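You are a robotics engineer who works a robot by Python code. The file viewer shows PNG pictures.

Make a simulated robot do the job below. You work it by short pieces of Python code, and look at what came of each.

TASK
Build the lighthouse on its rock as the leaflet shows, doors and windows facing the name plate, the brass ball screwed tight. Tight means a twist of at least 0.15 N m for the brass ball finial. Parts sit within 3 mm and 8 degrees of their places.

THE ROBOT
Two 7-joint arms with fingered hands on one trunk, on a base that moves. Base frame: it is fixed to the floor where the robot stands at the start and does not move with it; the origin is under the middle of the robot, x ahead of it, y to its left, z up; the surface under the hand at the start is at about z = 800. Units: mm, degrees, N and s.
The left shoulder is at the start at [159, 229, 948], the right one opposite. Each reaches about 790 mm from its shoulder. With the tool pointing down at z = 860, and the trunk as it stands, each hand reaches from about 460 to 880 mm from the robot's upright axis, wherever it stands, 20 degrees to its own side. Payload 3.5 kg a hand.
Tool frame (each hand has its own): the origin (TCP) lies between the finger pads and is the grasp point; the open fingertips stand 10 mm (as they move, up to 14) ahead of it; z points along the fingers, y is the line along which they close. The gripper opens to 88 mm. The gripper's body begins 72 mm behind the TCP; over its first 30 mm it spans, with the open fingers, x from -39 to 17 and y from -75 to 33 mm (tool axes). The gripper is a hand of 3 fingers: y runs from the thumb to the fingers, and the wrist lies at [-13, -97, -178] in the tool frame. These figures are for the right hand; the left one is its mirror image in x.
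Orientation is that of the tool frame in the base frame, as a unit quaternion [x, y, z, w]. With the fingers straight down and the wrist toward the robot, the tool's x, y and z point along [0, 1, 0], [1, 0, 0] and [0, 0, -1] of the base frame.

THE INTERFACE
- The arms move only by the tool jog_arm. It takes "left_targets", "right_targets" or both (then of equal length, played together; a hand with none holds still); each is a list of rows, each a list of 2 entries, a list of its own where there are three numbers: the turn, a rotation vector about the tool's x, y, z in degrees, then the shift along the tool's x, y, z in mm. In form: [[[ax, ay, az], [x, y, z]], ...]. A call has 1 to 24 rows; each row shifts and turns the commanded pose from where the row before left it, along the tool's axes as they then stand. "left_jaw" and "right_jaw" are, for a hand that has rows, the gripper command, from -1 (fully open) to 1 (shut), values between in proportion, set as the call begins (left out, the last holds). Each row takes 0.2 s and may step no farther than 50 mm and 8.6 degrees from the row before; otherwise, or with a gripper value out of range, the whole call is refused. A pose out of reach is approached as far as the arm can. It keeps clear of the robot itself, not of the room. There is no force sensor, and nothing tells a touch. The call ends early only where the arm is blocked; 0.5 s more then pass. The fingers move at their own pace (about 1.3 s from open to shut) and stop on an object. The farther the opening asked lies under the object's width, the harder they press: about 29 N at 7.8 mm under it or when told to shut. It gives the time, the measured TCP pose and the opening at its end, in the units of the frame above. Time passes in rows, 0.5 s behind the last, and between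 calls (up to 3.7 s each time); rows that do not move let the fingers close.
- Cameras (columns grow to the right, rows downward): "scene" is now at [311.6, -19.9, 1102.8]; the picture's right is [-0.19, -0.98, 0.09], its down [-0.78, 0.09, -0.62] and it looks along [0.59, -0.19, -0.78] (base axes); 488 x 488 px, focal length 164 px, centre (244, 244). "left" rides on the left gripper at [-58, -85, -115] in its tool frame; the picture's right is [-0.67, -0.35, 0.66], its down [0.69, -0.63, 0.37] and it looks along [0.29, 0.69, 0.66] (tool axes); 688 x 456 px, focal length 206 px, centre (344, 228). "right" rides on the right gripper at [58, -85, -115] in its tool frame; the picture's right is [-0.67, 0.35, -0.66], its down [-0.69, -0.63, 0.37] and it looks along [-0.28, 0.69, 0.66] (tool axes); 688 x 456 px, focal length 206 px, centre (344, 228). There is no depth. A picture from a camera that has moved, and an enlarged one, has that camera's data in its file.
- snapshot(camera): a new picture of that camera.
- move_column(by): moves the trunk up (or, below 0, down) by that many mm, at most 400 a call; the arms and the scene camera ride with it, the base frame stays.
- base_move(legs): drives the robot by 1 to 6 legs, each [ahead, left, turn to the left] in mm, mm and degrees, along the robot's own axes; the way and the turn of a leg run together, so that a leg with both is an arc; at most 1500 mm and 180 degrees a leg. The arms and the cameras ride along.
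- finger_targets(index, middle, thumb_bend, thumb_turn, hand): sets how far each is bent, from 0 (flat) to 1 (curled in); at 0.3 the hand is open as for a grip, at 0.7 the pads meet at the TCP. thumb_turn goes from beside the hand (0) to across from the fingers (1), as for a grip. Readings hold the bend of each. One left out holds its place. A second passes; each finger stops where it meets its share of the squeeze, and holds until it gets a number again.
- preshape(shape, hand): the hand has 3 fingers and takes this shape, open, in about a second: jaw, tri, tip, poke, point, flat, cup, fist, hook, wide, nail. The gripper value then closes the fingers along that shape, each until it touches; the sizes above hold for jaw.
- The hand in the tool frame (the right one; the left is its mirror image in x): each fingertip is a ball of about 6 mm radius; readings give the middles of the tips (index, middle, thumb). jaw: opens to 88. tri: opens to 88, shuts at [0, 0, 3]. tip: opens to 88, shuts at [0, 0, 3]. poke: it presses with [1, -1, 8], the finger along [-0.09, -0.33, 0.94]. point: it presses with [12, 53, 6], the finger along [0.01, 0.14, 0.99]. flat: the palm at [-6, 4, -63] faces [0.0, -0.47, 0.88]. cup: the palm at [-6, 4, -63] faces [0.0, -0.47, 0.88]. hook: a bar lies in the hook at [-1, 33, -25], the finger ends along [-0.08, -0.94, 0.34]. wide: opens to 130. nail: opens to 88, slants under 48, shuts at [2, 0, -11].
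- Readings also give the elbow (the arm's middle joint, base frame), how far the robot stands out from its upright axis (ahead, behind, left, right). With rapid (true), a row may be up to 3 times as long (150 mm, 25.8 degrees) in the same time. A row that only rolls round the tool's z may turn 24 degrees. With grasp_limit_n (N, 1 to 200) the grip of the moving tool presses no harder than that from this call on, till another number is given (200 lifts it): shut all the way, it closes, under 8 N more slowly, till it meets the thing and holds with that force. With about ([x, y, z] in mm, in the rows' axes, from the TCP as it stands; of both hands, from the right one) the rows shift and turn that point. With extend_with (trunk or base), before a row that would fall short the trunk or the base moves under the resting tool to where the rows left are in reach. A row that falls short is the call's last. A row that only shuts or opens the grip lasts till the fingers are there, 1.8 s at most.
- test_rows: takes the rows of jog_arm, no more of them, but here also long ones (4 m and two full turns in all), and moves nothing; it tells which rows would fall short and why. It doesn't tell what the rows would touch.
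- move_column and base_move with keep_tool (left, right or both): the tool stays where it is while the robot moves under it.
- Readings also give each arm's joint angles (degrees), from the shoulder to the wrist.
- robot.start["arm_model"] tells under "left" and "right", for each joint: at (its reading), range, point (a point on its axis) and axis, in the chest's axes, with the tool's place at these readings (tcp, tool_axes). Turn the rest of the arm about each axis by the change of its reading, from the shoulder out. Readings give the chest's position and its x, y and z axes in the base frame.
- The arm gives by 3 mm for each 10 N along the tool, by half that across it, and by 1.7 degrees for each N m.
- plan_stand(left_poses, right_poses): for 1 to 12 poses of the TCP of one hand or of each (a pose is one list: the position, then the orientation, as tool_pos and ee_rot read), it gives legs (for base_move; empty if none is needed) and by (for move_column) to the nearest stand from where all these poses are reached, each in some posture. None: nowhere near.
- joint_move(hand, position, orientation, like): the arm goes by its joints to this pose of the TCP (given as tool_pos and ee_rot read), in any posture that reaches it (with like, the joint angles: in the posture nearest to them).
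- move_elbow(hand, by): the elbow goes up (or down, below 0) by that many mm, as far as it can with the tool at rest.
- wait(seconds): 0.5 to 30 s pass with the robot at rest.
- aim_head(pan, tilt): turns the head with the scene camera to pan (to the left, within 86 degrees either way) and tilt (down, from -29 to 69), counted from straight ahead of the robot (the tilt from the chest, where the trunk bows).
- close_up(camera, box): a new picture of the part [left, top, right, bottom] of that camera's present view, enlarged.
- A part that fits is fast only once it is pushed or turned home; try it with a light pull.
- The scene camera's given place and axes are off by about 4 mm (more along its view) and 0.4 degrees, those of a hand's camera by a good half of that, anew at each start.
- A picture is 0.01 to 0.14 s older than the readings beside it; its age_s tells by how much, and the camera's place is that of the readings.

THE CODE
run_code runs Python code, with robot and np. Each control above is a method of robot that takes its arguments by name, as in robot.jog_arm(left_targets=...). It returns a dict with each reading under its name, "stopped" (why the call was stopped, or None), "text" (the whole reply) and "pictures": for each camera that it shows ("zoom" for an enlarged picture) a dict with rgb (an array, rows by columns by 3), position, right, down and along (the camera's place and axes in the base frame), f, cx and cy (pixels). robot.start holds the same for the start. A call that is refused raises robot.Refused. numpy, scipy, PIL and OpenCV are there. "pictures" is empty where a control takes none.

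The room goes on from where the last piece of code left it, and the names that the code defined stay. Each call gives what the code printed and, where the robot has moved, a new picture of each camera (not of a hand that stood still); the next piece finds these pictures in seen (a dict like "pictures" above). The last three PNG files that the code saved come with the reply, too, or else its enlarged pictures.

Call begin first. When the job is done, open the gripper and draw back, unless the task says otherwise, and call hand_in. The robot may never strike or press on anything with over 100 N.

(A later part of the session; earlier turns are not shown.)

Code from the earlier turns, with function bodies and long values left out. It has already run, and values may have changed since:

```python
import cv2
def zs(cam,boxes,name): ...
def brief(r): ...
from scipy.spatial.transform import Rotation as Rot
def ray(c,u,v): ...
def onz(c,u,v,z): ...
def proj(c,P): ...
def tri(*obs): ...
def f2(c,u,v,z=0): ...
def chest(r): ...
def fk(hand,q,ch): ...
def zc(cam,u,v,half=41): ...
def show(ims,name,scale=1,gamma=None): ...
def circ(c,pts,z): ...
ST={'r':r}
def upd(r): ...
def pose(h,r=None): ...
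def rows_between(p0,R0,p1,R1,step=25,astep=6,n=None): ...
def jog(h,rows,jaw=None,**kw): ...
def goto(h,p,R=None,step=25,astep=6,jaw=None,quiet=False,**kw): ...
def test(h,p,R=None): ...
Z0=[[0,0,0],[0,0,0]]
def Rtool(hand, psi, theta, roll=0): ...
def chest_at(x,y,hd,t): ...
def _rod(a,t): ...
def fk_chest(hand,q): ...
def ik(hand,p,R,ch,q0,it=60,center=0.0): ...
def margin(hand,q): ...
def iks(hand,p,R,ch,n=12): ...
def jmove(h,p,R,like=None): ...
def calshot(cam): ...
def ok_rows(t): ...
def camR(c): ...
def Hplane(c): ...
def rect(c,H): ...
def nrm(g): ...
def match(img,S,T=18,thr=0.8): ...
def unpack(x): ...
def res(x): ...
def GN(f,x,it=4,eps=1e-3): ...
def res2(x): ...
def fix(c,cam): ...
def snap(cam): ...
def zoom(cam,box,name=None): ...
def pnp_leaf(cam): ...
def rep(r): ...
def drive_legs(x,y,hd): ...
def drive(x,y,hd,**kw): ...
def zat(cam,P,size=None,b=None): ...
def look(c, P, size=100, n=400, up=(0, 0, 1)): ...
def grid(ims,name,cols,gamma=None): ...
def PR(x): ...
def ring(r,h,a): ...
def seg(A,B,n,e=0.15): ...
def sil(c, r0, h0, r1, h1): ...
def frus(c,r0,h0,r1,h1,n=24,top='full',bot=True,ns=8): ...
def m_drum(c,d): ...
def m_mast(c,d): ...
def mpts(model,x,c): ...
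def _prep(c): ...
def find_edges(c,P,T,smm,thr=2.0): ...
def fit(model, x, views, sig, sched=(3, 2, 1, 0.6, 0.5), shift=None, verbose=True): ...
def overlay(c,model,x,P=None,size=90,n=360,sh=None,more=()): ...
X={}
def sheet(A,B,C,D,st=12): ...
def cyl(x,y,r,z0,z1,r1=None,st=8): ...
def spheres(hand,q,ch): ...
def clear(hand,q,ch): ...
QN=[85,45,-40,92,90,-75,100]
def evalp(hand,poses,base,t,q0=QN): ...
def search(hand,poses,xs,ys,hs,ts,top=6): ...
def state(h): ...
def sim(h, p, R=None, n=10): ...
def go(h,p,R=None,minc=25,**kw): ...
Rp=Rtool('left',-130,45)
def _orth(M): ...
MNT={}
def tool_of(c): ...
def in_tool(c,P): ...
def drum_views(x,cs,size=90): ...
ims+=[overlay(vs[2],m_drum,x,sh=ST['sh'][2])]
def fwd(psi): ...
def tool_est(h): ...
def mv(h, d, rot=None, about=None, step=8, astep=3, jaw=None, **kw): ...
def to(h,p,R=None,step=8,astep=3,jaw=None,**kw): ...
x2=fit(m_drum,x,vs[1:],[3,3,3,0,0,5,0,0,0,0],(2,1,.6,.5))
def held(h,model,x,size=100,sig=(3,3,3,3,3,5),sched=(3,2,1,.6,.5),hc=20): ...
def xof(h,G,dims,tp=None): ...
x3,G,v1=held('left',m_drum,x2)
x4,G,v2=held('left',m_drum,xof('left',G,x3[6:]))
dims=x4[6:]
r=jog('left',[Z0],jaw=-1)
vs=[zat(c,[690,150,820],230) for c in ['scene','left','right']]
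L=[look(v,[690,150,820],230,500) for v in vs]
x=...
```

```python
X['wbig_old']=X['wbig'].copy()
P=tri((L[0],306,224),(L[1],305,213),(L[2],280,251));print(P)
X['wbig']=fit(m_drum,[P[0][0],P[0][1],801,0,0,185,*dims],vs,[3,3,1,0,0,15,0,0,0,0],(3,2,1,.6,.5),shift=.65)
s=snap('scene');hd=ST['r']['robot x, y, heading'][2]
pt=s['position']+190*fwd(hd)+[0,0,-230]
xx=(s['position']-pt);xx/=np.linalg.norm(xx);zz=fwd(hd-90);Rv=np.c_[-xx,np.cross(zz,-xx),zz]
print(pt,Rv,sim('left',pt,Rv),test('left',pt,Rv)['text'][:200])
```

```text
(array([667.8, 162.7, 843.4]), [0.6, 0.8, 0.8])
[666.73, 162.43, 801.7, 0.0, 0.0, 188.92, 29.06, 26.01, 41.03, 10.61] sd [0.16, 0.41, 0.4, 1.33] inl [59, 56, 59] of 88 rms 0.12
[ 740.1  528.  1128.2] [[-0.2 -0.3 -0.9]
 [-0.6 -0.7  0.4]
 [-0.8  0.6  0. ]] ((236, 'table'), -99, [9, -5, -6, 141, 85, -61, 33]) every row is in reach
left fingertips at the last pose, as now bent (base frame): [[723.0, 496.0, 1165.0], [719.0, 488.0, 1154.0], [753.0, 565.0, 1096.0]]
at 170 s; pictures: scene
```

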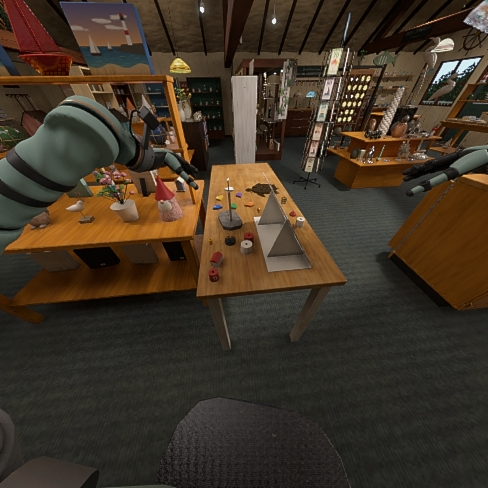

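```python
Rl=Rtool('left',-185,45)
go('left',[860,400,1150],Rl)
Rr=Rtool('right',-10,40);cp=np.array([860,400,1150])-Rl[:,0]*270-Rl[:,2]*25
go('right',cp-Rr@MNT['right'][0],Rr)
def side(sz=150):
    upd(robot.wait(seconds=0.5));p,R=tool_est('left');c=p-R[:,2]*35
    v=look(zat('right',c,sz),c,sz,450,up=-R[:,2]);im=v['rgb'].copy()
    for t in ST['r']['left_fingertips']:
        u=proj(v,p+R@t);cv2.circle(im,(int(u[0]),int(u[1])),int(6*450/sz),(0,255,0),1)
    for z in range(-70,20,10):
        u=proj(v,p+R@[0,0,z]);cv2.circle(im,(int(u[0]),int(u[1])),3 if z==0 else 1,(255,0,0),-1)
    print(ST['r']['left_gripper_width'],ST['r']['left_fingertips'],ST['r']['left_bend']);return im
ims=[]
for j in [-0.8,-0.25,0.1,0.6]:
    jog('left',[Z0],jaw=j);ims.append(side())
upd(robot.preshape(shape='nail',hand='left'))
for j in [-0.25,-0.05,0.1,0.6]:
    jog('left',[Z0],jaw=j);ims.append(side())
upd(robot.preshape(shape='jaw',hand='left'))
grid(ims,'a.png',4,0.8)
```

```text
left at [ 859.7  400.3 1148.8] err [-0.3  0.3 -1.2] rot err [-0.1 -0.2  0.1] w 85.9 q [57.0, 95.7, -20.3, 141.9, 95.1, -68.4, 128.7] elbow [1283.2, 513.6, 1212.3]
   clearance (358, 'leaflet')
Traceback (most recent call last):
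  File "code36", line 4, in <module>
    go('right',cp-Rr@MNT['right'][0],Rr)
    ~~^^^^^^^^^^^^^^^^^^^^^^^^^^^^^^^^^^
  File "code29", line 14, in go
    if s[0][0]<minc or not ok_rows(t): raise RuntimeError(f'not moved: {s} {t["text"][:400]}')
                                       ^^^^^^^^^^^^^^^^^^^^^^^^^^^^^^^^^^^^^^^^^^^^^^^^^^^^^^^
RuntimeError: not moved: ((219, 'leaflet'), -99, [-60, 145, 93, 95, 103, -28, 93]) right hand would fall short: row 8, 9, 10, 11, 12 (row 8: joint 2 at its end (1 is at the shoulder); short by 23.0 mm and 3.0 degrees; another posture of the arm reaches the last pose; with extend_with the robot looks for a place from which the rows are in reach)
right fingertips at the last pose, as now bent (base frame): [[716.0, 272.0, 1241.0], [707.0, 273.0, 1229.0], [729.0, 370.0, 1237.0]]
at 172 s; pictures: scene, left
```

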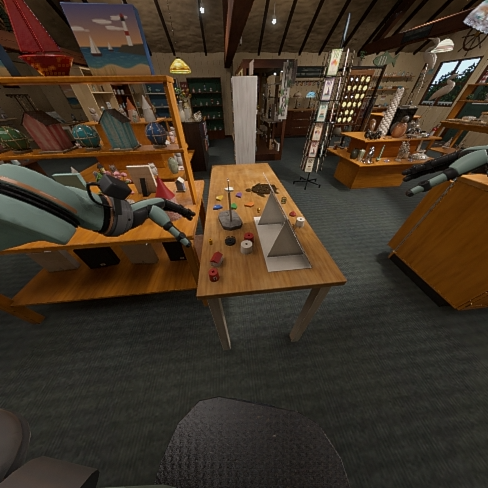

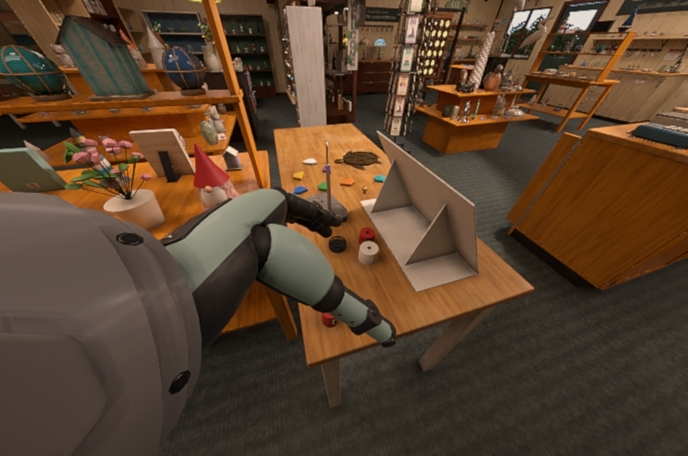

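```python
Rl=Rtool('left',-190,70)
go('left',[880,340,1150],Rl)
Rr=Rtool('right',-20,25);cp=np.array([880,340,1150])-Rl[:,0]*290-Rl[:,2]*25;pr=cp-Rr@MNT['right'][0];print(pr)
q,ok=ik('right',pr,Rr,chest(ST['r']),QN,center=30);print(q,ok,clear('right',q,chest(ST['r'])),sim('right',pr,Rr),test('right',pr,Rr)['text'][:200])
go('right',pr,Rr)
def side(sz=150):
    upd(robot.wait(seconds=0.5));p,R=tool_est('left');c=p-R[:,2]*35
    v=look(zat('right',c,sz),c,sz,450,up=-R[:,2]);im=v['rgb'].copy()
    for t in ST['r']['left_fingertips']:
        u=proj(v,p+R@t);cv2.circle(im,(int(u[0]),int(u[1])),int(6*450/sz),(0,255,0),1)
    for z in range(-70,20,10):
        u=proj(v,p+R@[0,0,z]);cv2.circle(im,(int(u[0]),int(u[1])),3 if z==0 else 1,(255,0,0),-1)
    print(ST['r']['left_gripper_width'],ST['r']['left_fingertips'],ST['r']['left_bend']);return im
ims=[]
for j in [-0.8,-0.25,0.1,0.6]:
    jog('left',[Z0],jaw=j);ims.append(side())
upd(robot.preshape(shape='nail',hand='left'))
for j in [-0.25,-0.05,0.1,0.6]:
    jog('left',[Z0],jaw=j);ims.append(side())
upd(robot.preshape(shape='jaw',hand='left'))
grid(ims,'a.png',4,0.8)
```

```text
left at [ 880.1  339.8 1152.4] err [ 0.1 -0.2  2.4] rot err [-0.   0.1 -0.1] w 85.9 q [77.0, 84.3, -34.8, 124.5, 111.9, -98.4, 110.8] elbow [1235.6, 464.1, 1211.6]
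   clearance (349, 'leaflet')
[ 662.4  276.9 1170.1]
[ 75.6  32.7 -31.2  85.7  83.2 -61.1  91.9] True (90, 'leaflet') ((151, 'leaflet'), -99, [-64, 145, 84, 106, 71, -16, 124]) right hand would fall short: row 8, 9, 10, 11, 12 (row 8: joint 1, 2 at its end (1 is at the shoulder); short by 14.0 mm and 1.0 degrees; another posture of the arm reaches the last pose; with extend_
Traceback (most recent call last):
  File "code37", line 5, in <module>
    go('right',pr,Rr)
    ~~^^^^^^^^^^^^^^^
  File "code29", line 14, in go
    if s[0][0]<minc or not ok_rows(t): raise RuntimeError(f'not moved: {s} {t["text"][:400]}')
                                       ^^^^^^^^^^^^^^^^^^^^^^^^^^^^^^^^^^^^^^^^^^^^^^^^^^^^^^^
RuntimeError: not moved: ((151, 'leaflet'), -99, [-64, 145, 84, 106, 71, -16, 124]) right hand would fall short: row 8, 9, 10, 11, 12 (row 8: joint 1, 2 at its end (1 is at the shoulder); short by 14.0 mm and 1.0 degrees; another posture of the arm reaches the last pose; with extend_with the robot looks for a place from which the rows are in reach)
right fingertips at the last pose, as now bent (base frame): [[649.0, 231.0, 1173.0], [644.0, 231.0, 1159.0], [680.0, 325.0, 1168.0]]
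at 174 s; pictures: scene, left
```

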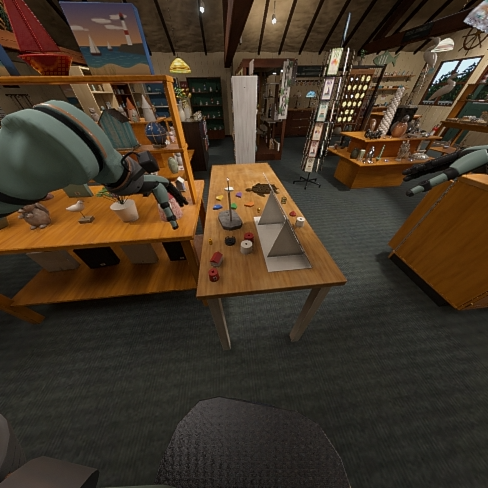

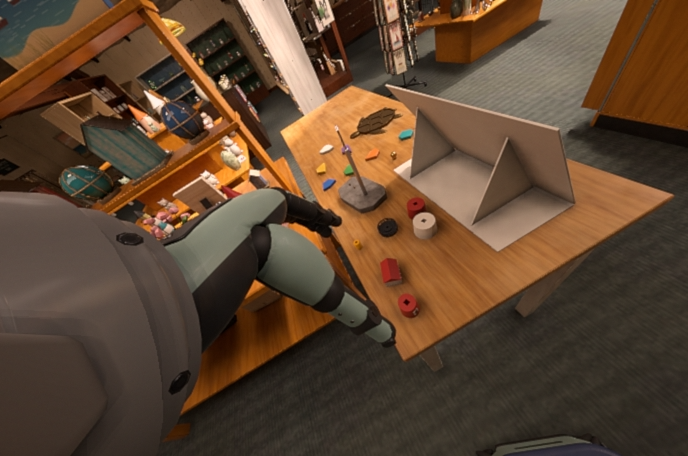

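```python
p1=np.array([560,330,1240.]);q,ok=ik('right',p1,Rr,chest(ST['r']),QN,center=30);print(q,ok)
jmove('right',p1,Rr,q)
go('right',pr,Rr)
def side(sz=150):
    upd(robot.wait(seconds=0.5));p,R=tool_est('left');c=p-R[:,2]*35
    v=look(zat('right',c,sz),c,sz,450,up=-R[:,2]);im=v['rgb'].copy()
    for t in ST['r']['left_fingertips']:
        u=proj(v,p+R@t);cv2.circle(im,(int(u[0]),int(u[1])),int(6*450/sz),(0,255,0),1)
    for z in range(-70,20,10):
        u=proj(v,p+R@[0,0,z]);cv2.circle(im,(int(u[0]),int(u[1])),3 if z==0 else 1,(255,0,0),-1)
    print(ST['r']['left_gripper_width'],ST['r']['left_fingertips'],ST['r']['left_bend']);return im
ims=[]
for j in [-0.8,-0.25,0.1,0.6]:
    jog('left',[Z0],jaw=j);ims.append(side())
upd(robot.preshape(shape='nail',hand='left'))
for j in [-0.25,-0.05,0.1,0.6]:
    jog('left',[Z0],jaw=j);ims.append(side())
upd(robot.preshape(shape='jaw',hand='left'))
grid(ims,'a.png',4,0.8)
```

```text
[ 74.9  44.1 -18.4  86.9 101.9 -75.   87.5] True
right at [ 559.9  330.  1239.6] err [-0.1  0.  -0.4] rot err [0.2 0.  0.2] q [96.2, 66.5, -62.6, 89.5, 123.2, -40.5, 73.4] elbow [351.6, 744.7, 1229.4]
right at [ 664.4  274.3 1172.2] err [ 2.  -2.6  2.1] rot err [-0.1  0.2 -0.2] w 87.8 q [101.3, 51.5, -76.2, 88.4, 93.4, -25.2, 96.1] elbow [400.7, 679.4, 1227.5]
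   clearance (97, 'leaflet')
80.5 [[-5.8, 44.8, 3.9], [8.9, 45.4, 4.0], [-0.6, -46.1, 2.5]] [0.33, 0.34, 0.33, 0.98]
55.7 [[-4.8, 32.6, 3.0], [8.5, 32.8, 3.9], [-0.3, -34.5, 2.2]] [0.45, 0.45, 0.44, 0.99]
39.3 [[-5.3, 26.1, 3.6], [8.4, 26.0, 3.3], [-0.1, -26.5, 3.4]] [0.52, 0.52, 0.52, 1.0]
18.4 [[-4.4, 13.7, 3.1], [9.0, 15.6, 3.1], [-0.1, -16.1, 2.1]] [0.63, 0.62, 0.62, 1.0]
55.7 [[0.1, 31.9, -6.2], [7.4, -2.4, -39.8], [0.0, -32.8, -7.3]] [0.5, 0.93, 0.38, 1.0]
46.0 [[0.1, 29.1, -11.6], [7.4, -2.4, -39.8], [0.2, -29.4, -11.5]] [0.56, 0.93, 0.38, 1.0]
40.8 [[-1.3, 26.8, -10.9], [7.4, -2.4, -39.8], [0.6, -26.8, -12.0]] [0.6, 0.93, 0.39, 1.0]
18.4 [[-1.6, 13.7, -11.4], [6.6, -2.8, -39.8], [-2.3, -16.0, -12.2]] [0.72, 0.93, 0.5, 1.0]
at 195 s; pictures: scene, right, a.png
```

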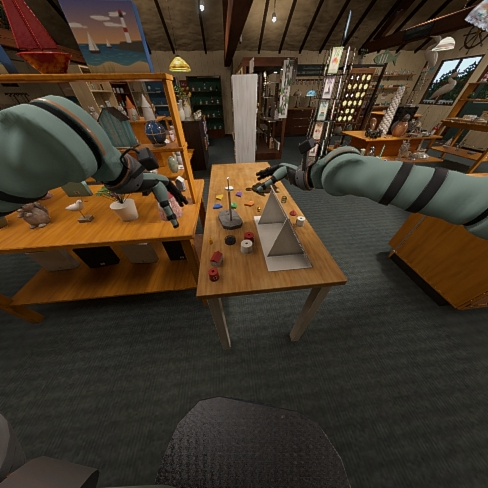

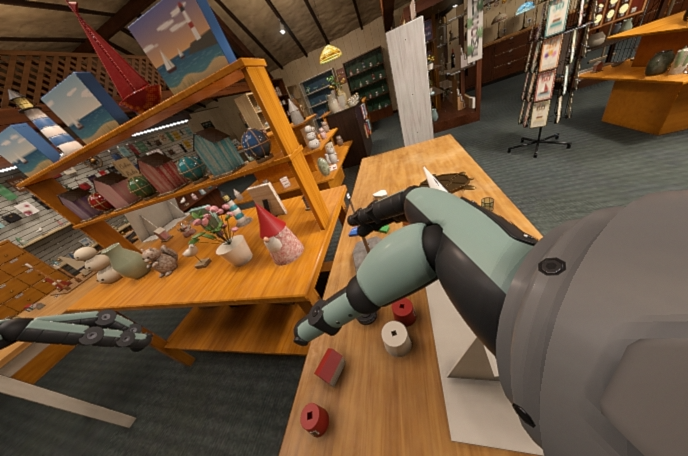

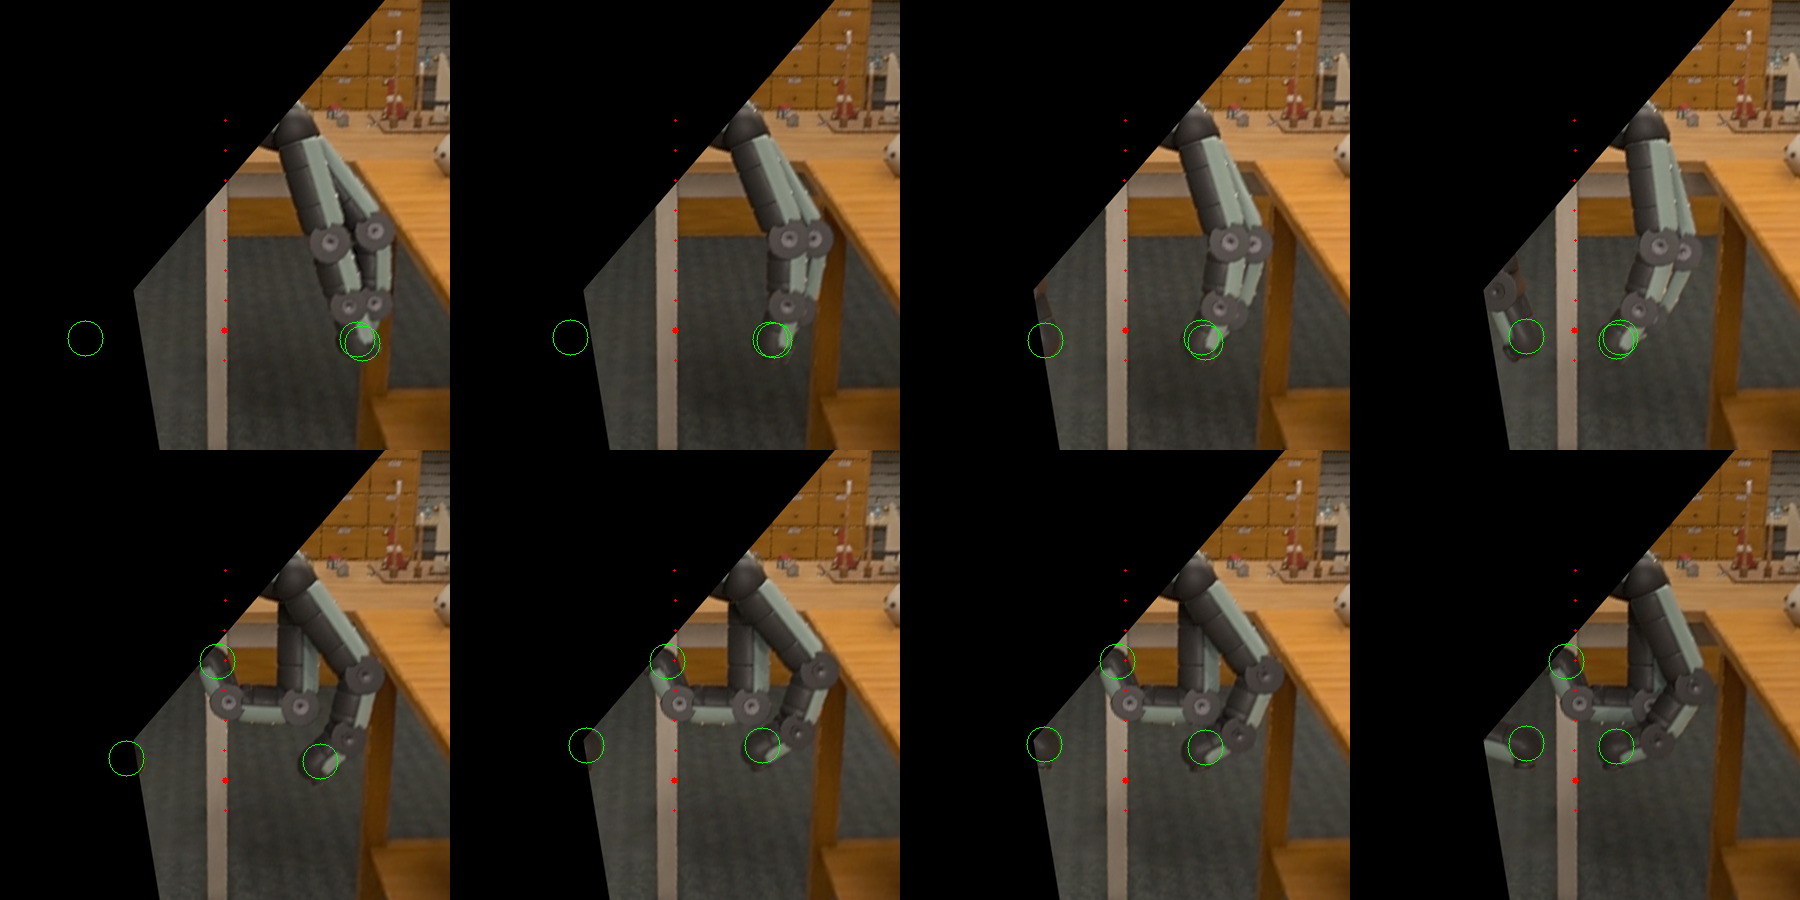

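```python
go('right',[560,330,1240],Rr)
R=Rtool('left',-150,45);R2=Rtool('left',-154,45)
search('left',[([662,160,822],R),([662,160,1000],R),([690,-64,1105],R2),([690,-64,850],R2)],[680,740,800],[670,700],[-85,-95,-105],[170,210],8)
```

```text
right at [ 557.2  332.6 1238.2] err [-2.8  2.6 -1.8] rot err [-0.1 -0.2 -0.1] w 87.8 q [95.3, 67.4, -61.8, 90.6, 122.6, -40.0, 73.7] elbow [350.5, 749.2, 1228.2]
   clearance (192, 'leaflet')
(21, (680, 700, -95, 210), (32, 'leaflet'), [([24, 6, -27, 105, 8, -78, 112], 842), ([43, -1, -16, 119, 31, -119, 117], 887), ([82, 16, -7, 57, 42, -83, 93], 1076), ([63, 12, -20, 45, 28, -44, 86], 978)])
(20, (680, 670, -85, 210), (32, 'leaflet'), [([28, 3, -37, 102, 8, -78, 113], 847), ([47, -3, -27, 115, 33, -118, 122], 899), ([89, 10, -21, 50, 49, -76, 96], 1104), ([73, 5, -38, 35, 34, -37, 91], 1009)])
(19, (680, 700, -85, 170), (32, 'leaflet'), [([37, 3, -34, 104, 15, -86, 115], 816), ([58, -3, -21, 112, 39, -125, 125], 885), ([102, 10, -18, 36, 50, -73, 90], 1111), ([80, 6, -36, 33, 39, -41, 88], 989)])
(18, (680, 670, -95, 210), (32, 'leaflet'), [([20, 5, -29, 111, 6, -80, 112], 834), ([39, -4, -18, 124, 29, -124, 117], 877), ([77, 15, -5, 69, 43, -92, 98], 1049), ([56, 13, -19, 59, 26, -53, 91], 945)])
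(18, (740, 700, -95, 210), (32, 'leaflet'), [([30, 0, -32, 97, 3, -79, 118], 851), ([47, -5, -22, 110, 25, -117, 122], 902), ([88, 11, -13, 48, 39, -77, 97], 1102), ([72, 6, -27, 30, 24, -37, 94], 1011)])
(17, (740, 700, -105, 210), (32, 'leaflet'), [([21, 3, -24, 107, 1, -82, 116], 836), ([40, -5, -12, 120, 21, -122, 117], 882), ([76, 15, 2, 67, 35, -93, 97], 1046), ([55, 13, -8, 57, 19, -54, 92], 943)])
(16, (680, 700, -95, 170), (18, 'table'), [([28, 5, -26, 114, 13, -90, 112], 798), ([51, -7, -10, 122, 35, -133, 118], 860), ([87, 16, -3, 61, 44, -92, 95], 1047), ([63, 14, -15, 59, 30, -58, 90], 920)])
(15, (680, 670, -85, 170), (23, 'table'), [([32, 2, -36, 110, 13, -89, 115], 805), ([54, -8, -22, 118, 38, -131, 125], 871), ([94, 11, -17, 54, 51, -85, 99], 1074), ([71, 9, -32, 52, 33, -52, 96], 948)])
at 197 s; pictures: scene, right
```

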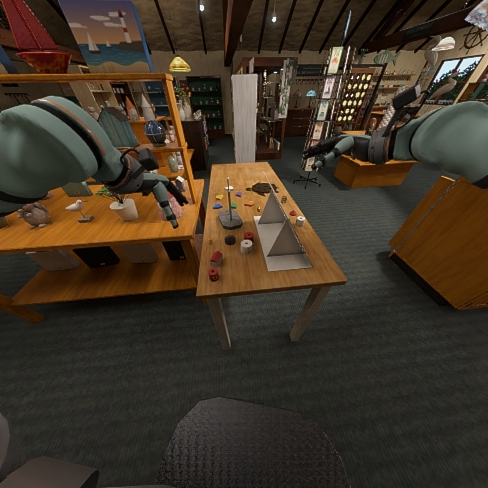

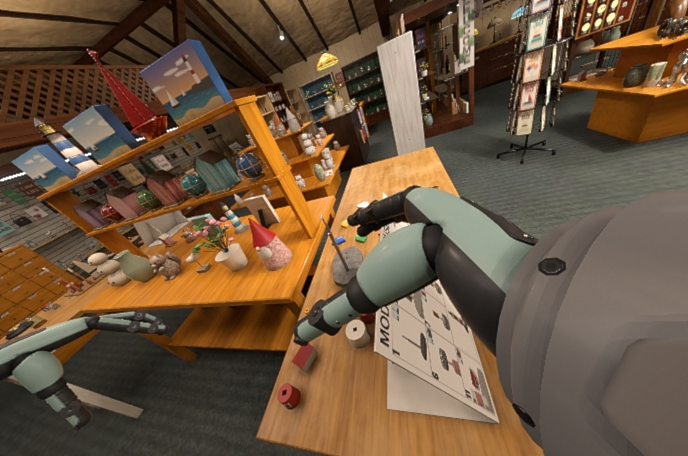

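```python
np.set_printoptions(precision=1)
drive(660,849,-97);drive(660,680,-97)
brief(upd(robot.move_column(by=-20)))
upd(robot.aim_head(pan=5,tilt=35))
go('right',[440,120,1200],Rtool('right',-40,25))
Rp=Rtool('left',-150,45)
go('left',[720,200,1100],Rp)
go('left',[675,168,900],Rp,jaw=-0.8);upd(robot.wait(seconds=0.5))
vs=drum_views(X['wbig'],['scene','left'])
x=fit(m_drum,X['wbig'],vs,[3,3,1,0,0,5,0,0,0,0],(4,3,2,1,.6,.5),shift=0.65);X['wbig']=x
grid([overlay(v,m_drum,x,sh=s,size=140) for v,s in zip(vs,ST['sh'])],'a.png',3,0.8)
```

```text
base [658.2, 858.2, -97.0] [664.0, 253.0, 562.0, 497.0]
base [661.7, 676.7, -97.0] [668.0, 257.0, 565.0, 497.0]
{'time': 202.0, 'stopped': None, 'left_tool_pos': [817.9, 189.5, 1132.7], 'left_ee_rot': [0.984, 0.048, -0.174, 0.009], 'left_gripper_width': 87.9, 'right_tool_pos': [510.9, 97.6, 1221.7], 'right_ee_rot': [0.842, -0.033, 0.538, 0.021], 'right_gripper_width': 87.8, 'trunk travel left (down, up)': [-206.0, 249.0], 'robot x, y, heading': [661.7, 676.7, -97.0], 'chest position': [657.8, 657.7, 1128.3]}
right at [ 441.8  119.9 1199.9] err [ 1.8 -0.1 -0.1] rot err [-0.1 -0.1  0. ] w 87.8 q [86.6, 77.9, -49.9, 119.0, 70.2, -66.3, 150.7] elbow [159.5, 477.9, 1191.3]
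   clearance (187, 'leaflet')
Traceback (most recent call last):
  File "code40", line 7, in <module>
    go('left',[720,200,1100],Rp)
    ~~^^^^^^^^^^^^^^^^^^^^^^^^^^
  File "code29", line 14, in go
    if s[0][0]<minc or not ok_rows(t): raise RuntimeError(f'not moved: {s} {t["text"][:400]}')
                                       ^^^^^^^^^^^^^^^^^^^^^^^^^^^^^^^^^^^^^^^^^^^^^^^^^^^^^^^
RuntimeError: not moved: ((177, 'leaflet'), -99, [69, 58, -30, 139, 90, -124, 170]) left hand would fall short: row 12 (row 12: joint 7 at its end (1 is at the shoulder); short by 6.0 mm and 2.0 degrees; another posture of the arm reaches the last pose; with extend_with the robot looks for a place from which the rows are in reach)
left fingertips at the last pose, as now bent (base frame): [[741.0, 156.0, 1102.0], [750.0, 159.0, 1092.0], [695.0, 243.0, 1100.0]]
at 205 s; pictures: scene, right, left
```

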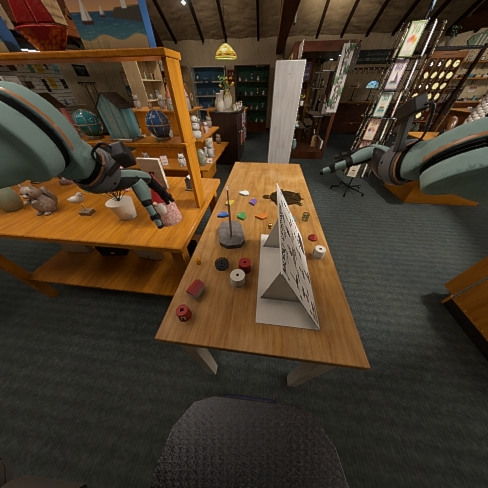

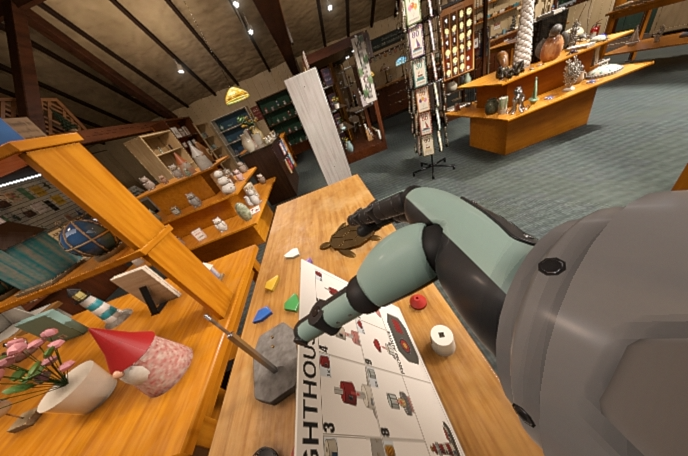

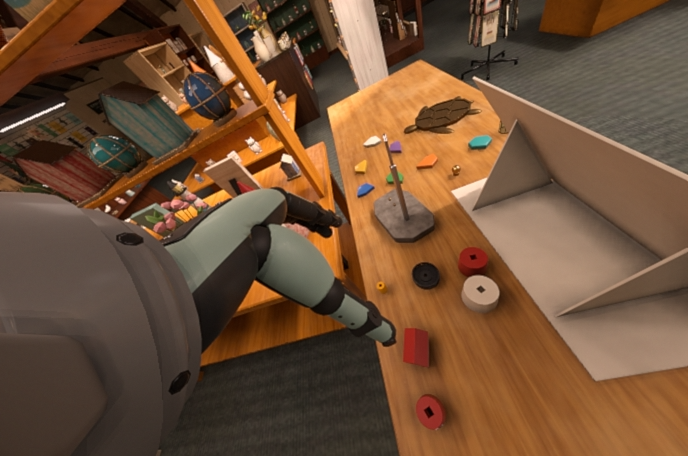

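```python
go('left',[740,130,1000],Rtool('left',-168,50))
print(sim('left',[672,166,890],Rp),test('left',[672,166,890],Rp)['text'][:300])
go('left',[672,166,890],Rp,jaw=-0.8);upd(robot.wait(seconds=0.5))
vs=drum_views(X['wbig'],['scene','left'])
x=fit(m_drum,X['wbig'],vs,[3,3,1,0,0,5,0,0,0,0],(4,3,2,1,.6,.5),shift=0.65);X['wbig']=x
grid([overlay(v,m_drum,x,sh=s,size=140) for v,s in zip(vs,ST['sh'])],'a.png',3,0.8)
```

```text
left at [740.2 131.3 999.8] err [ 0.2  1.3 -0.2] rot err [ 0.  -0.  -0.2] w 87.9 q [63.5, 72.2, -47.6, 125.6, 67.0, -70.0, 127.5] elbow [1106.2, 364.2, 1105.0]
   clearance (166, 'leaflet')
((51, 'leaflet'), 7, [52, 45, -58, 125, 37, -99, 164]) every row is in reach
left fingertips at the last pose, as now bent (base frame): [[693.0, 120.0, 893.0], [701.0, 124.0, 882.0], [646.0, 208.0, 890.0]]
left at [671.5 164.9 890.1] err [-0.5 -1.1  0.1] rot err [-0.2  0.2  0. ] w 80.4 q [47.9, 43.2, -52.7, 126.1, 36.8, -100.9, 159.6] elbow [1021.8, 361.5, 955.7]
   clearance (52, 'leaflet')
[666.11, 161.23, 800.62, 0.0, 0.0, 189.55, 29.06, 26.01, 41.03, 10.61] sd [0.14, 0.32, 0.45, 1.72] inl [31, 56] of 88 rms 0.11
at 210 s; pictures: scene, left, a.png
```

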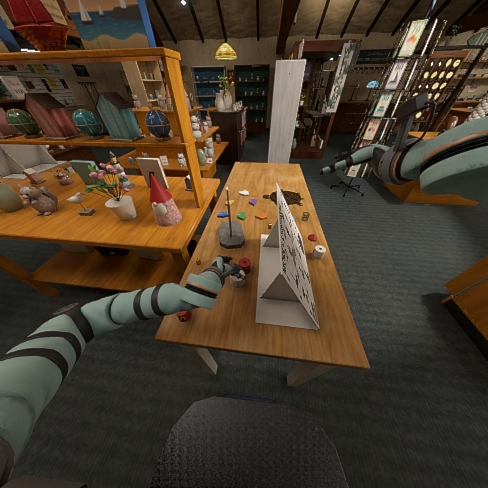

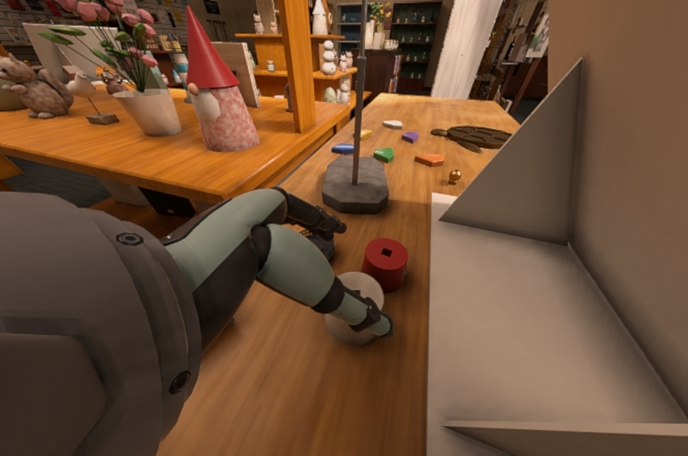

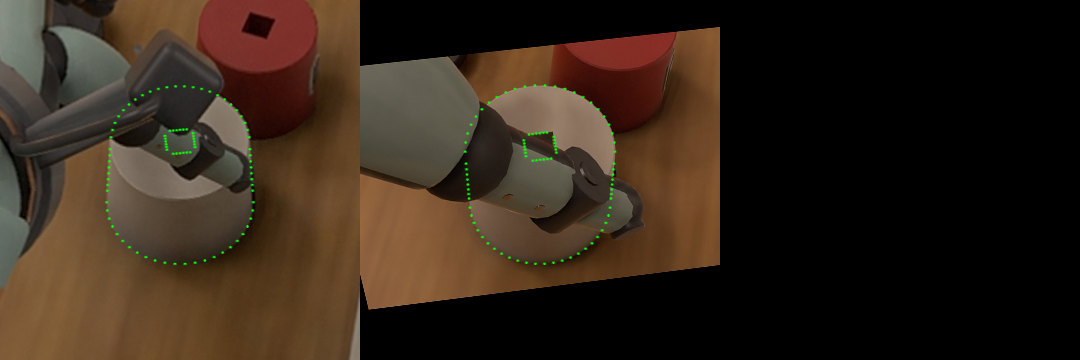

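```python
g=np.array([x[0],x[1],823])+6*fwd(-150)
to('left',g+[0,0,28],Rp);print(ST['r']['left_elbow'])
S=spheres('left',ST['r']['left_joint angles'],chest(ST['r']));print('to red small',(np.linalg.norm(S[:,:3]-[837,283,830],axis=1)-S[:,3]).min())
to('left',g,Rp,step=6);print(ST['r']['left_elbow']);r=upd(robot.wait(seconds=0.5))
np.set_printoptions(precision=2)
x2,G,v=held('left',m_drum,x,sig=(3,3,3,0,0,5))
def rel(h,G,theta):
    # the part's axis relative to the TCP: ahead, sideways (toward the fingers), and the TCP's height over its bottom
    sx=1 if h=='right' else -1;t=np.radians(theta);a=G[0]
    return np.array([sx*a[0]*np.sin(t)+a[2]*np.cos(t),a[1],-(sx*a[0]*np.cos(t)-a[2]*np.sin(t))])
print(rel('left',G,45))
grid([overlay(v,m_drum,x2,size=130,n=450)],'a.png',1,0.8)
```

```text
left at [661.8 160.4 851.5] err [0.8 2.2 0.5] [ 0.1 -0.4  0.3] w 80.4 q [39.1, 34.7, -48.0, 119.9, 26.6, -95.7, 149.2] (34, 'leaflet')
[999.0, 394.0, 911.4]
to red small 78.92199669045303
left at [659.1 156.6 823.2] err [-1.8 -1.6  0.2] [ 0.2 -0.  -0.1] w 80.4 q [37.9, 34.6, -50.2, 115.9, 21.6, -88.9, 148.7] (30, 'leaflet')
[1000.0, 402.9, 902.9]
[664.29, 161.28, 800.34, 0.0, 0.0, 190.07, 29.06, 26.01, 41.03, 10.61] sd [0.05, 0.18, 0.2, 1.41] inl [61] of 88 rms 0.11
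  in tool [21.58 -0.11 11.25]
[-7.31 -0.11 23.21]
at 214 s; pictures: scene, left, a.png
```

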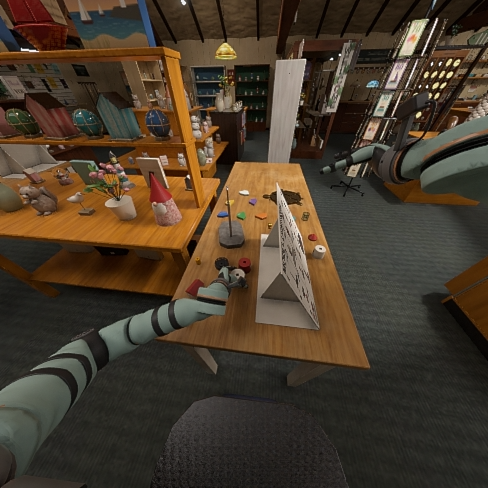

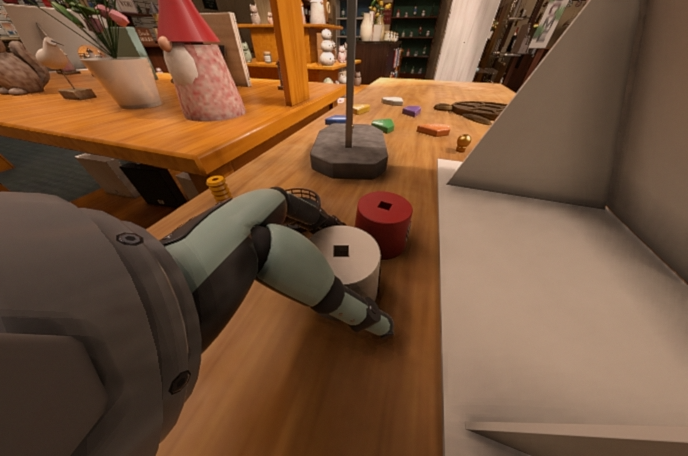

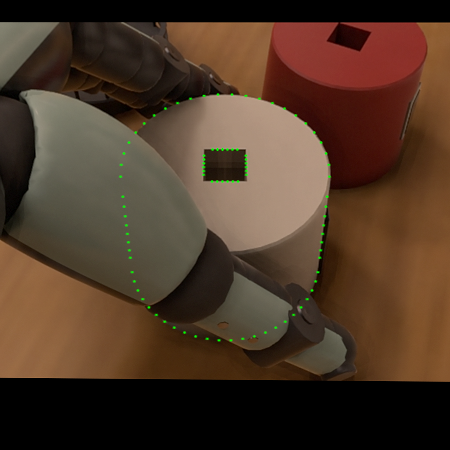

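```python
r=jog('left',[Z0],jaw=1,grasp_limit_n=12);r=jog('left',[Z0]*3)
def chk(h,model,G,dims,tag='',size=100,hc=20,theta=45):
    x,G2,v=held(h,model,xof(h,G,dims),size=size,hc=hc);r=ST['r']
    print('  ',tag,'t',r['time'],'w',r[h+'_gripper_width'],'rel',rel(h,G2,theta),'turned',np.degrees(Rot.from_matrix(G2[1]@G[1].T).as_rotvec()),r[h+'_bend']);return x,G2,v
x3,G,v1=chk('left',m_drum,G,dims,'closed')
mv('left',[0,0,8],step=4);x3,G,v2=chk('left',m_drum,G,dims,'lifted')
upd(robot.wait(seconds=15));x3,G,v2=chk('left',m_drum,G,dims,'waited')
p,R=tool_est('left');u=(R.T@[0,0,1])
if ST['r']['left_gripper_width']>50:
    jog('left',[[[0,0,0],(u*s).tolist()] for s in [20,0,-20,0]*3]);x3,G,v2=chk('left',m_drum,G,dims,'bounced')
grid([overlay(v1,m_drum,x2,size=100,n=450),overlay(v2,m_drum,x3,size=100,n=450)],'a.png',2,0.8)
```

```text
[665.3, 160.77, 800.99, 1.68, 1.12, -169.88, 29.06, 26.01, 41.03, 10.61] sd [0.15, 0.18, 0.17, 0.22, 0.27, 1.33] inl [56] of 88 rms 0.07
  in tool [21.5   0.86 10.52]
   closed t 216.0 w 53.2 rel [-7.77  0.86 22.64] turned [ 1.43 -0.15 -1.5 ] [0.45, 0.46, 0.5, 0.99]
[665.78, 160.43, 808.88, 0.88, 2.48, -169.86, 29.06, 26.01, 41.03, 10.61] sd [0.11, 0.21, 0.21, 0.23, 0.2, 1.23] inl [57] of 88 rms 0.09
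  in tool [21.56  0.84 10.91]
   lifted t 216.9 w 53.2 rel [-7.53  0.84 22.96] turned [-0.18 -1.48 -0.03] [0.45, 0.46, 0.5, 0.99]
[666.34, 160.79, 808.04, 0.83, 2.15, -170.2, 29.06, 26.01, 41.03, 10.61] sd [0.11, 0.17, 0.2, 0.23, 0.2, 1.29] inl [56] of 88 rms 0.07
  in tool [22.51  0.8  10.87]
   waited t 231.9 w 52.6 rel [-8.23  0.8  23.61] turned [0.08 0.26 0.39] [0.45, 0.46, 0.5, 1.0]
[667.02, 158.74, 804.93, 0.43, 2.43, -170.2, 29.06, 26.01, 41.03, 10.61] sd [0.11, 0.21, 0.22, 0.24, 0.21, 1.28] inl [54] of 88 rms 0.08
  in tool [22.57  0.79 11.  ]
   bounced t 234.5 w 52.6 rel [-8.18  0.79 23.74] turned [-0.04 -0.5   0.12] [0.45, 0.46, 0.5, 1.0]
at 235 s; pictures: scene, left, a.png
```

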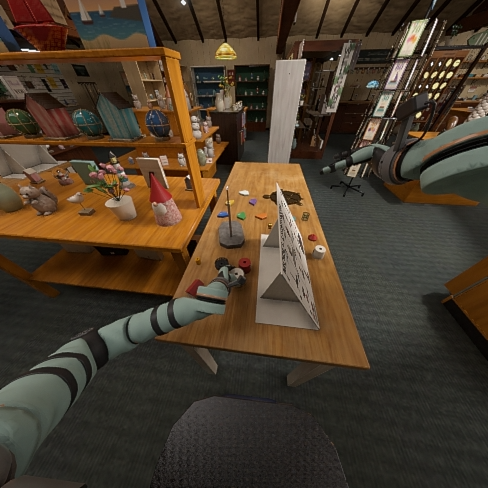

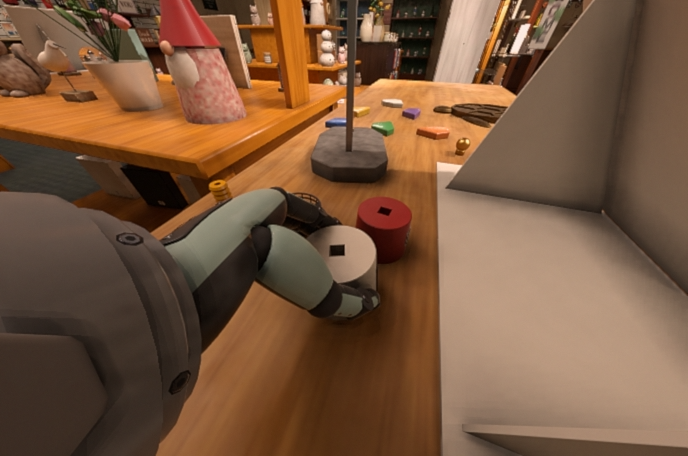

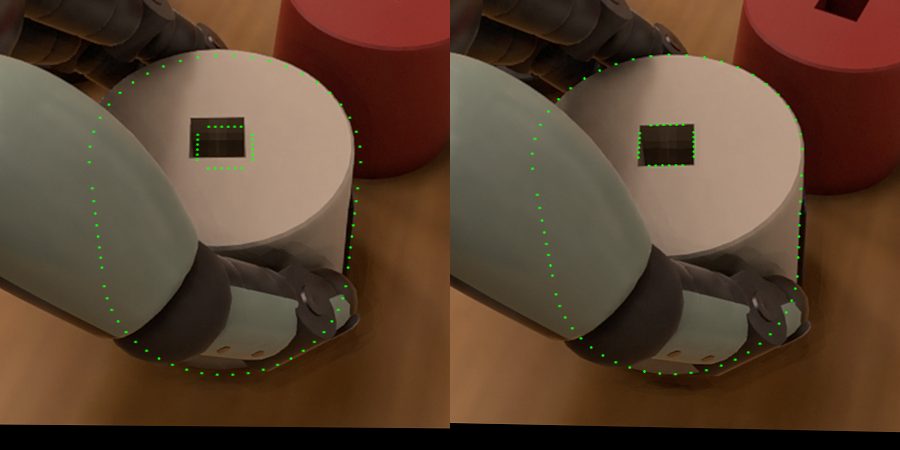

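```python
def m_mastz(z0,z1):
    def m(c,d):
        a,r,hs,ht=d;a=a/2;E=[]
        lo,hi=max(z0,hs+5),min(z1,ht-15)
        if hi>lo+4: E+=frus(c,r,lo,r,hi,top=None,bot=False,ns=20)
        Q=np.array([[a,a],[-a,a],[-a,-a],[a,-a]]);ang=np.arctan2(c[0]*(Q[:,1]-c[1])-c[1]*(Q[:,0]-c[0]),-(c[0]*(Q[:,0]-c[0])+c[1]*(Q[:,1]-c[1])))
        lo,hi=max(z0,2),min(z1,hs-5)
        if hi>lo+4:
            for i in(ang.argmin(),ang.argmax()): E.append(seg([*Q[i],lo],[*Q[i],hi],24,0.02))
        return E
    return m
XM=np.array([695,-62.3,829,0,0,185,9.8,2.8,172,242.])
vs=[zat('scene',[695,-62,960],260),zat('right',[695,-62,1020],130),zat('right',[695,-62,900],150),zat('left',[695,-62,900],150)]
mm=m_mastz(0,250)
XM=fit(mm,XM,vs,[3,3,0,.5,.5,1,.3,.2,0,0],(4,3,2,1,.6,.5),shift=0.65);print(ST['sh'])
grid([overlay(v,mm,XM,[695,-62,z],sz,400,s) for v,s,z,sz in zip(vs,ST['sh'],[960,1020,900,900],[260,130,150,150])],'a.png',4,0.8)
```

```text
[693.9, -63.1, 829.0, -0.08, 0.01, 184.89, 9.77, 2.86, 172.0, 242.0] sd [0.17, 0.78, 0.04, 0.03, 0.64, 0.04, 0.02] inl [88, 87, 86, 22] of 88 rms 0.08
[[-0.05 -0.    0.  ]
 [-0.   -0.08  0.  ]
 [ 0.01 -0.08  0.  ]
 [ 1.61  0.26 -0.  ]]
at 235 s; pictures: a.png
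```

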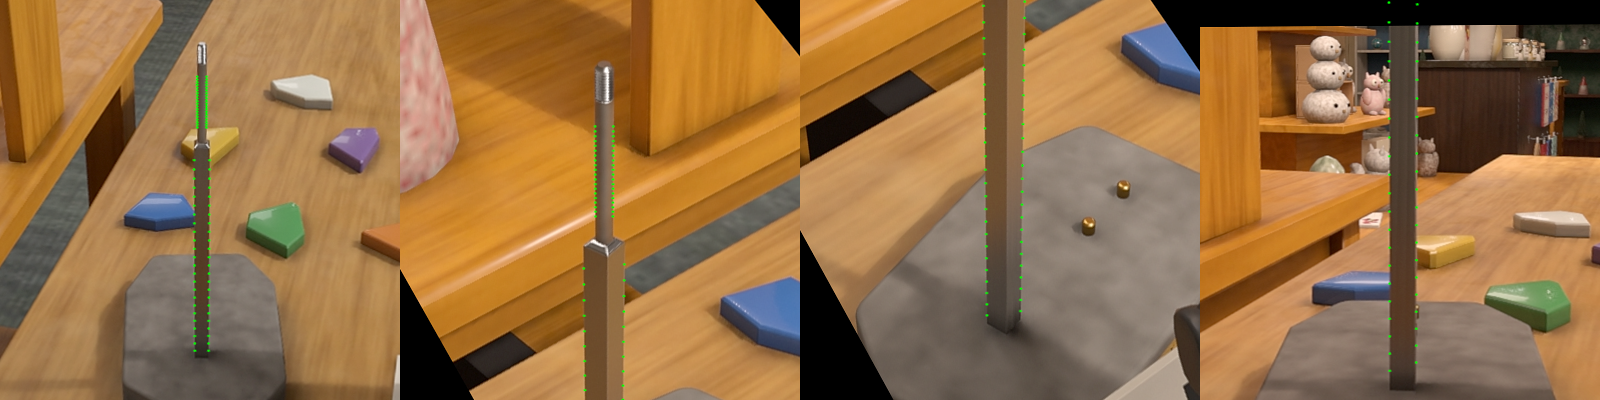

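```python
XM[3:5]=0
def carry(h,p,R=None,wmin=None,step=15,astep=4,minc=20):
    w0=ST['r'][h+'_gripper_width'];s=sim(h,p,R);t=test(h,p,R)
    if s[0][0]<minc or not ok_rows(t): raise RuntimeError(f'not moved: {s} {t["text"][:400]}')
    r=to(h,p,R,step=step,astep=astep)
    if r[h+'_gripper_width']<w0-4: raise RuntimeError('grip lost')
def tool_for(G,P,yaw):
    # tool pose that puts the part upright with its bottom centre at P
    R=Rot.from_euler('z',yaw,degrees=True).as_matrix()@G[1].T;return np.asarray(P,float)-R@G[0],R
np.set_printoptions(precision=1)
p,R=tool_est('left')
carry('left',p+[0,0,65],step=10)
carry('left',*tool_for(G,[700,60,985],185))
carry('left',*tool_for(G,[700,20,1095],185))
carry('left',*tool_for(G,[XM[0],XM[1],1090],185))
np.set_printoptions(precision=2)
def measure(h,model,G,dims,hc=20,size=90,obs=('scene','right'),zr=None,sig=(3,3,3,3,3,5),name='a.png',sched=(3,2,1,.6,.5)):
    x,G2,vh=held(h,model,xof(h,G,dims),size=size,hc=hc)
    vs=[];zb=x[2]-XM[2];mm=m_mastz(*(zr or (zb-70,zb+110)))
    for c in obs:
        v=zat(c,x[:3]+[0,0,hc-15],size+30)
        fit(mm,XM,[v],[0]*10,(2,1,.6,.5),shift=[1.0],verbose=False);vs.append(dict(v,position=v['position']+ST['sh'][0]));print('  mast in',c,ST['sh'][0])
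    x=fit(model,x,vs+[vh],list(sig)+[0]*len(dims),sched,shift=[0]*len(vs)+[1.5]);sh=ST['sh'].copy()
    print('  off the mast: bottom',x[:2]-XM[:2],'z',round(x[2],1),'tilt',x[3:5],'yaw',round((x[5]-XM[5]+180)%360-180,1),'hand cam shift',sh[-1])
    if name: grid([overlay(v,model,x,x[:3]+[0,0,hc-10],size+20,450,s,more=[(mm,XM)]) for v,s in zip(vs+[vh],sh)],name,3,0.8)
    return x,G2
x,G=measure('left',m_drum,G,dims);print(rel('left',G,45),ST['r']['time'])
```

```text
left at [662.  156.4 895.6] err [1.5 1.1 1.9]  w 52.6 q [42.0, 34.1, -43.0, 123.7, 35.2, -103.1, 148.4] (42, 'leaflet')
left at [ 691.    57.7 1008.4] err [-0.2  0.2  0. ] [-0.2  0.2  0. ] w 52.2 q [58.9, 42.0, -31.8, 110.1, 56.6, -96.0, 131.1] (116, 'leaflet')
left at [ 690.4   16.7 1118.3] err [-0.9 -0.7 -0.1] [-0.1  0.1  0.2] w 52.2 q [74.6, 41.4, -27.3, 97.1, 69.4, -102.3, 126.1] (185, 'leaflet')
left at [ 684.5  -63.9 1113.5] err [-0.7  1.7  0.1] [0.1 0.2 0.1] w 52.2 q [81.5, 35.1, -28.5, 72.3, 62.3, -86.4, 108.5] (189, 'leaflet')
[693.0, -61.12, 1088.78, -1.22, 1.25, -173.94, 29.06, 26.01, 41.03, 10.61] sd [0.17, 0.22, 0.2, 0.23, 0.35, 1.88] inl [43] of 88 rms 0.07
  in tool [23.55  1.19 11.8 ]
  mast in scene [-0.1   0.08 -0.  ]
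  mast in right [-0.11 -0.2   0.  ]
[692.55, -58.9, 1090.39, -1.5, 3.0, -175.3, 29.06, 26.01, 41.03, 10.61] sd [0.09, 0.17, 0.07, 0.16, 0.14, 1.14] inl [29, 71, 51] of 88 rms 0.10
  off the mast: bottom [-1.35  4.2 ] z 1090.4 tilt [-1.5  3. ] yaw -0.2 hand cam shift [0.45 2.04 1.2 ]
[-8.31  1.19 25.  ] 243.4
at 243 s; pictures: scene, left, a.png
```

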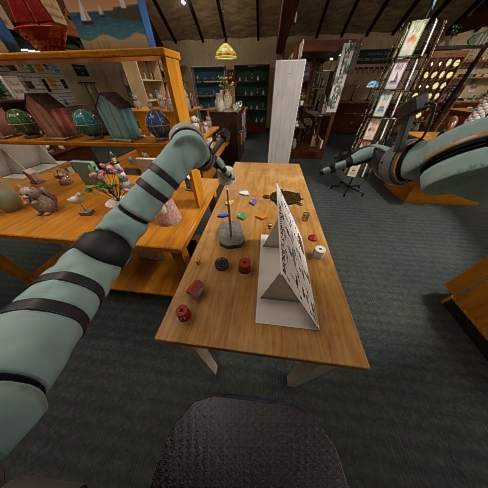

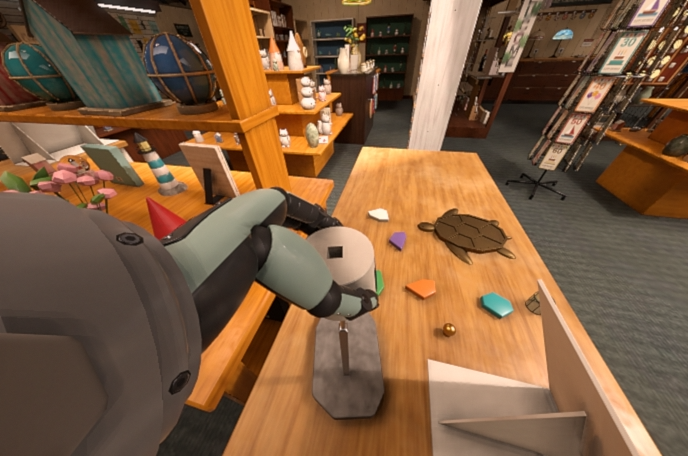

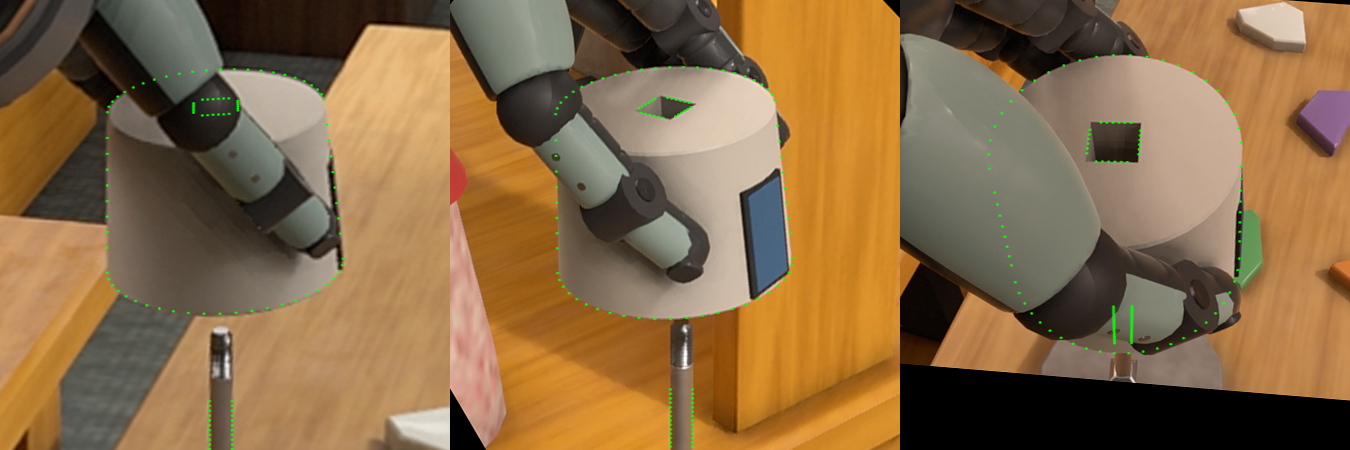

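```python
def m_drum2(c,d):
    rb,rt,h,a=d[:4];a=a/2;E=frus(c,rb,0,rt,h,top='far',n=30,ns=14);h2=h+0.5
    Q=[[a,a,h2],[-a,a,h2],[-a,-a,h2],[a,-a,h2]]
    return E+[seg(Q[i],Q[(i+1)%4],8,0.15) for i in range(4)]
def doormask(x,zlo,zhi,az=20):
    p,R=PR(x)
    def m(P,uv):
        L=(P-p)@R;return ~((np.abs(np.degrees(np.arctan2(L[:,1],L[:,0])))<az)&(L[:,2]>zlo)&(L[:,2]<zhi))
    return m
vs=[]
for c in ('scene','right'):
    v=zat(c,x[:3]+[0,0,5],120);fit(m_mastz(170,250),XM,[v],[0]*10,(2,1,.6,.5),shift=[1.0],verbose=False);vs.append(dict(v,position=v['position']+ST['sh'][0]))
vs.append(zat('left',x[:3]+[0,0,20],90))
for v in vs: v['mask']=doormask(x,-1,33)
for t in [(-1.5,1),(0,0),(-1,2)]:
    xx=fit(m_drum2,np.r_[x[:3]+[1,-1,0],t,185,dims],vs,[3,3,3,3,3,5,.1,.1,.3,.1],(2.5,2,1.5,1,.6,.5),shift=[0,0,1.5]);print(ST['sh'][-1])
grid([overlay(v,m_drum2,xx,xx[:3]+[0,0,15],90,500,s) for v,s in zip(vs,ST['sh'])],'a.png',3,0.8)
```

```text
[693.17, -59.65, 1090.18, -2.11, 2.28, 184.45, 28.99, 26.02, 40.74, 10.59] sd [0.09, 0.12, 0.11, 0.16, 0.16, 1.0, 0.06, 0.06, 0.1, 0.07] inl [36, 97, 64] of 120 rms 0.09
[0.66 1.21 0.63]
[693.17, -59.66, 1090.18, -2.1, 2.27, 184.38, 28.98, 26.01, 40.75, 10.58] sd [0.09, 0.12, 0.11, 0.16, 0.16, 1.01, 0.06, 0.06, 0.1, 0.07] inl [37, 97, 64] of 120 rms 0.09
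[0.65 1.21 0.64]
[693.16, -59.65, 1090.18, -2.1, 2.29, 184.39, 28.98, 26.02, 40.74, 10.58] sd [0.09, 0.12, 0.11, 0.16, 0.16, 1.0, 0.06, 0.06, 0.1, 0.07] inl [37, 96, 64] of 120 rms 0.09
[0.65 1.22 0.64]
at 243 s; pictures: a.png
```

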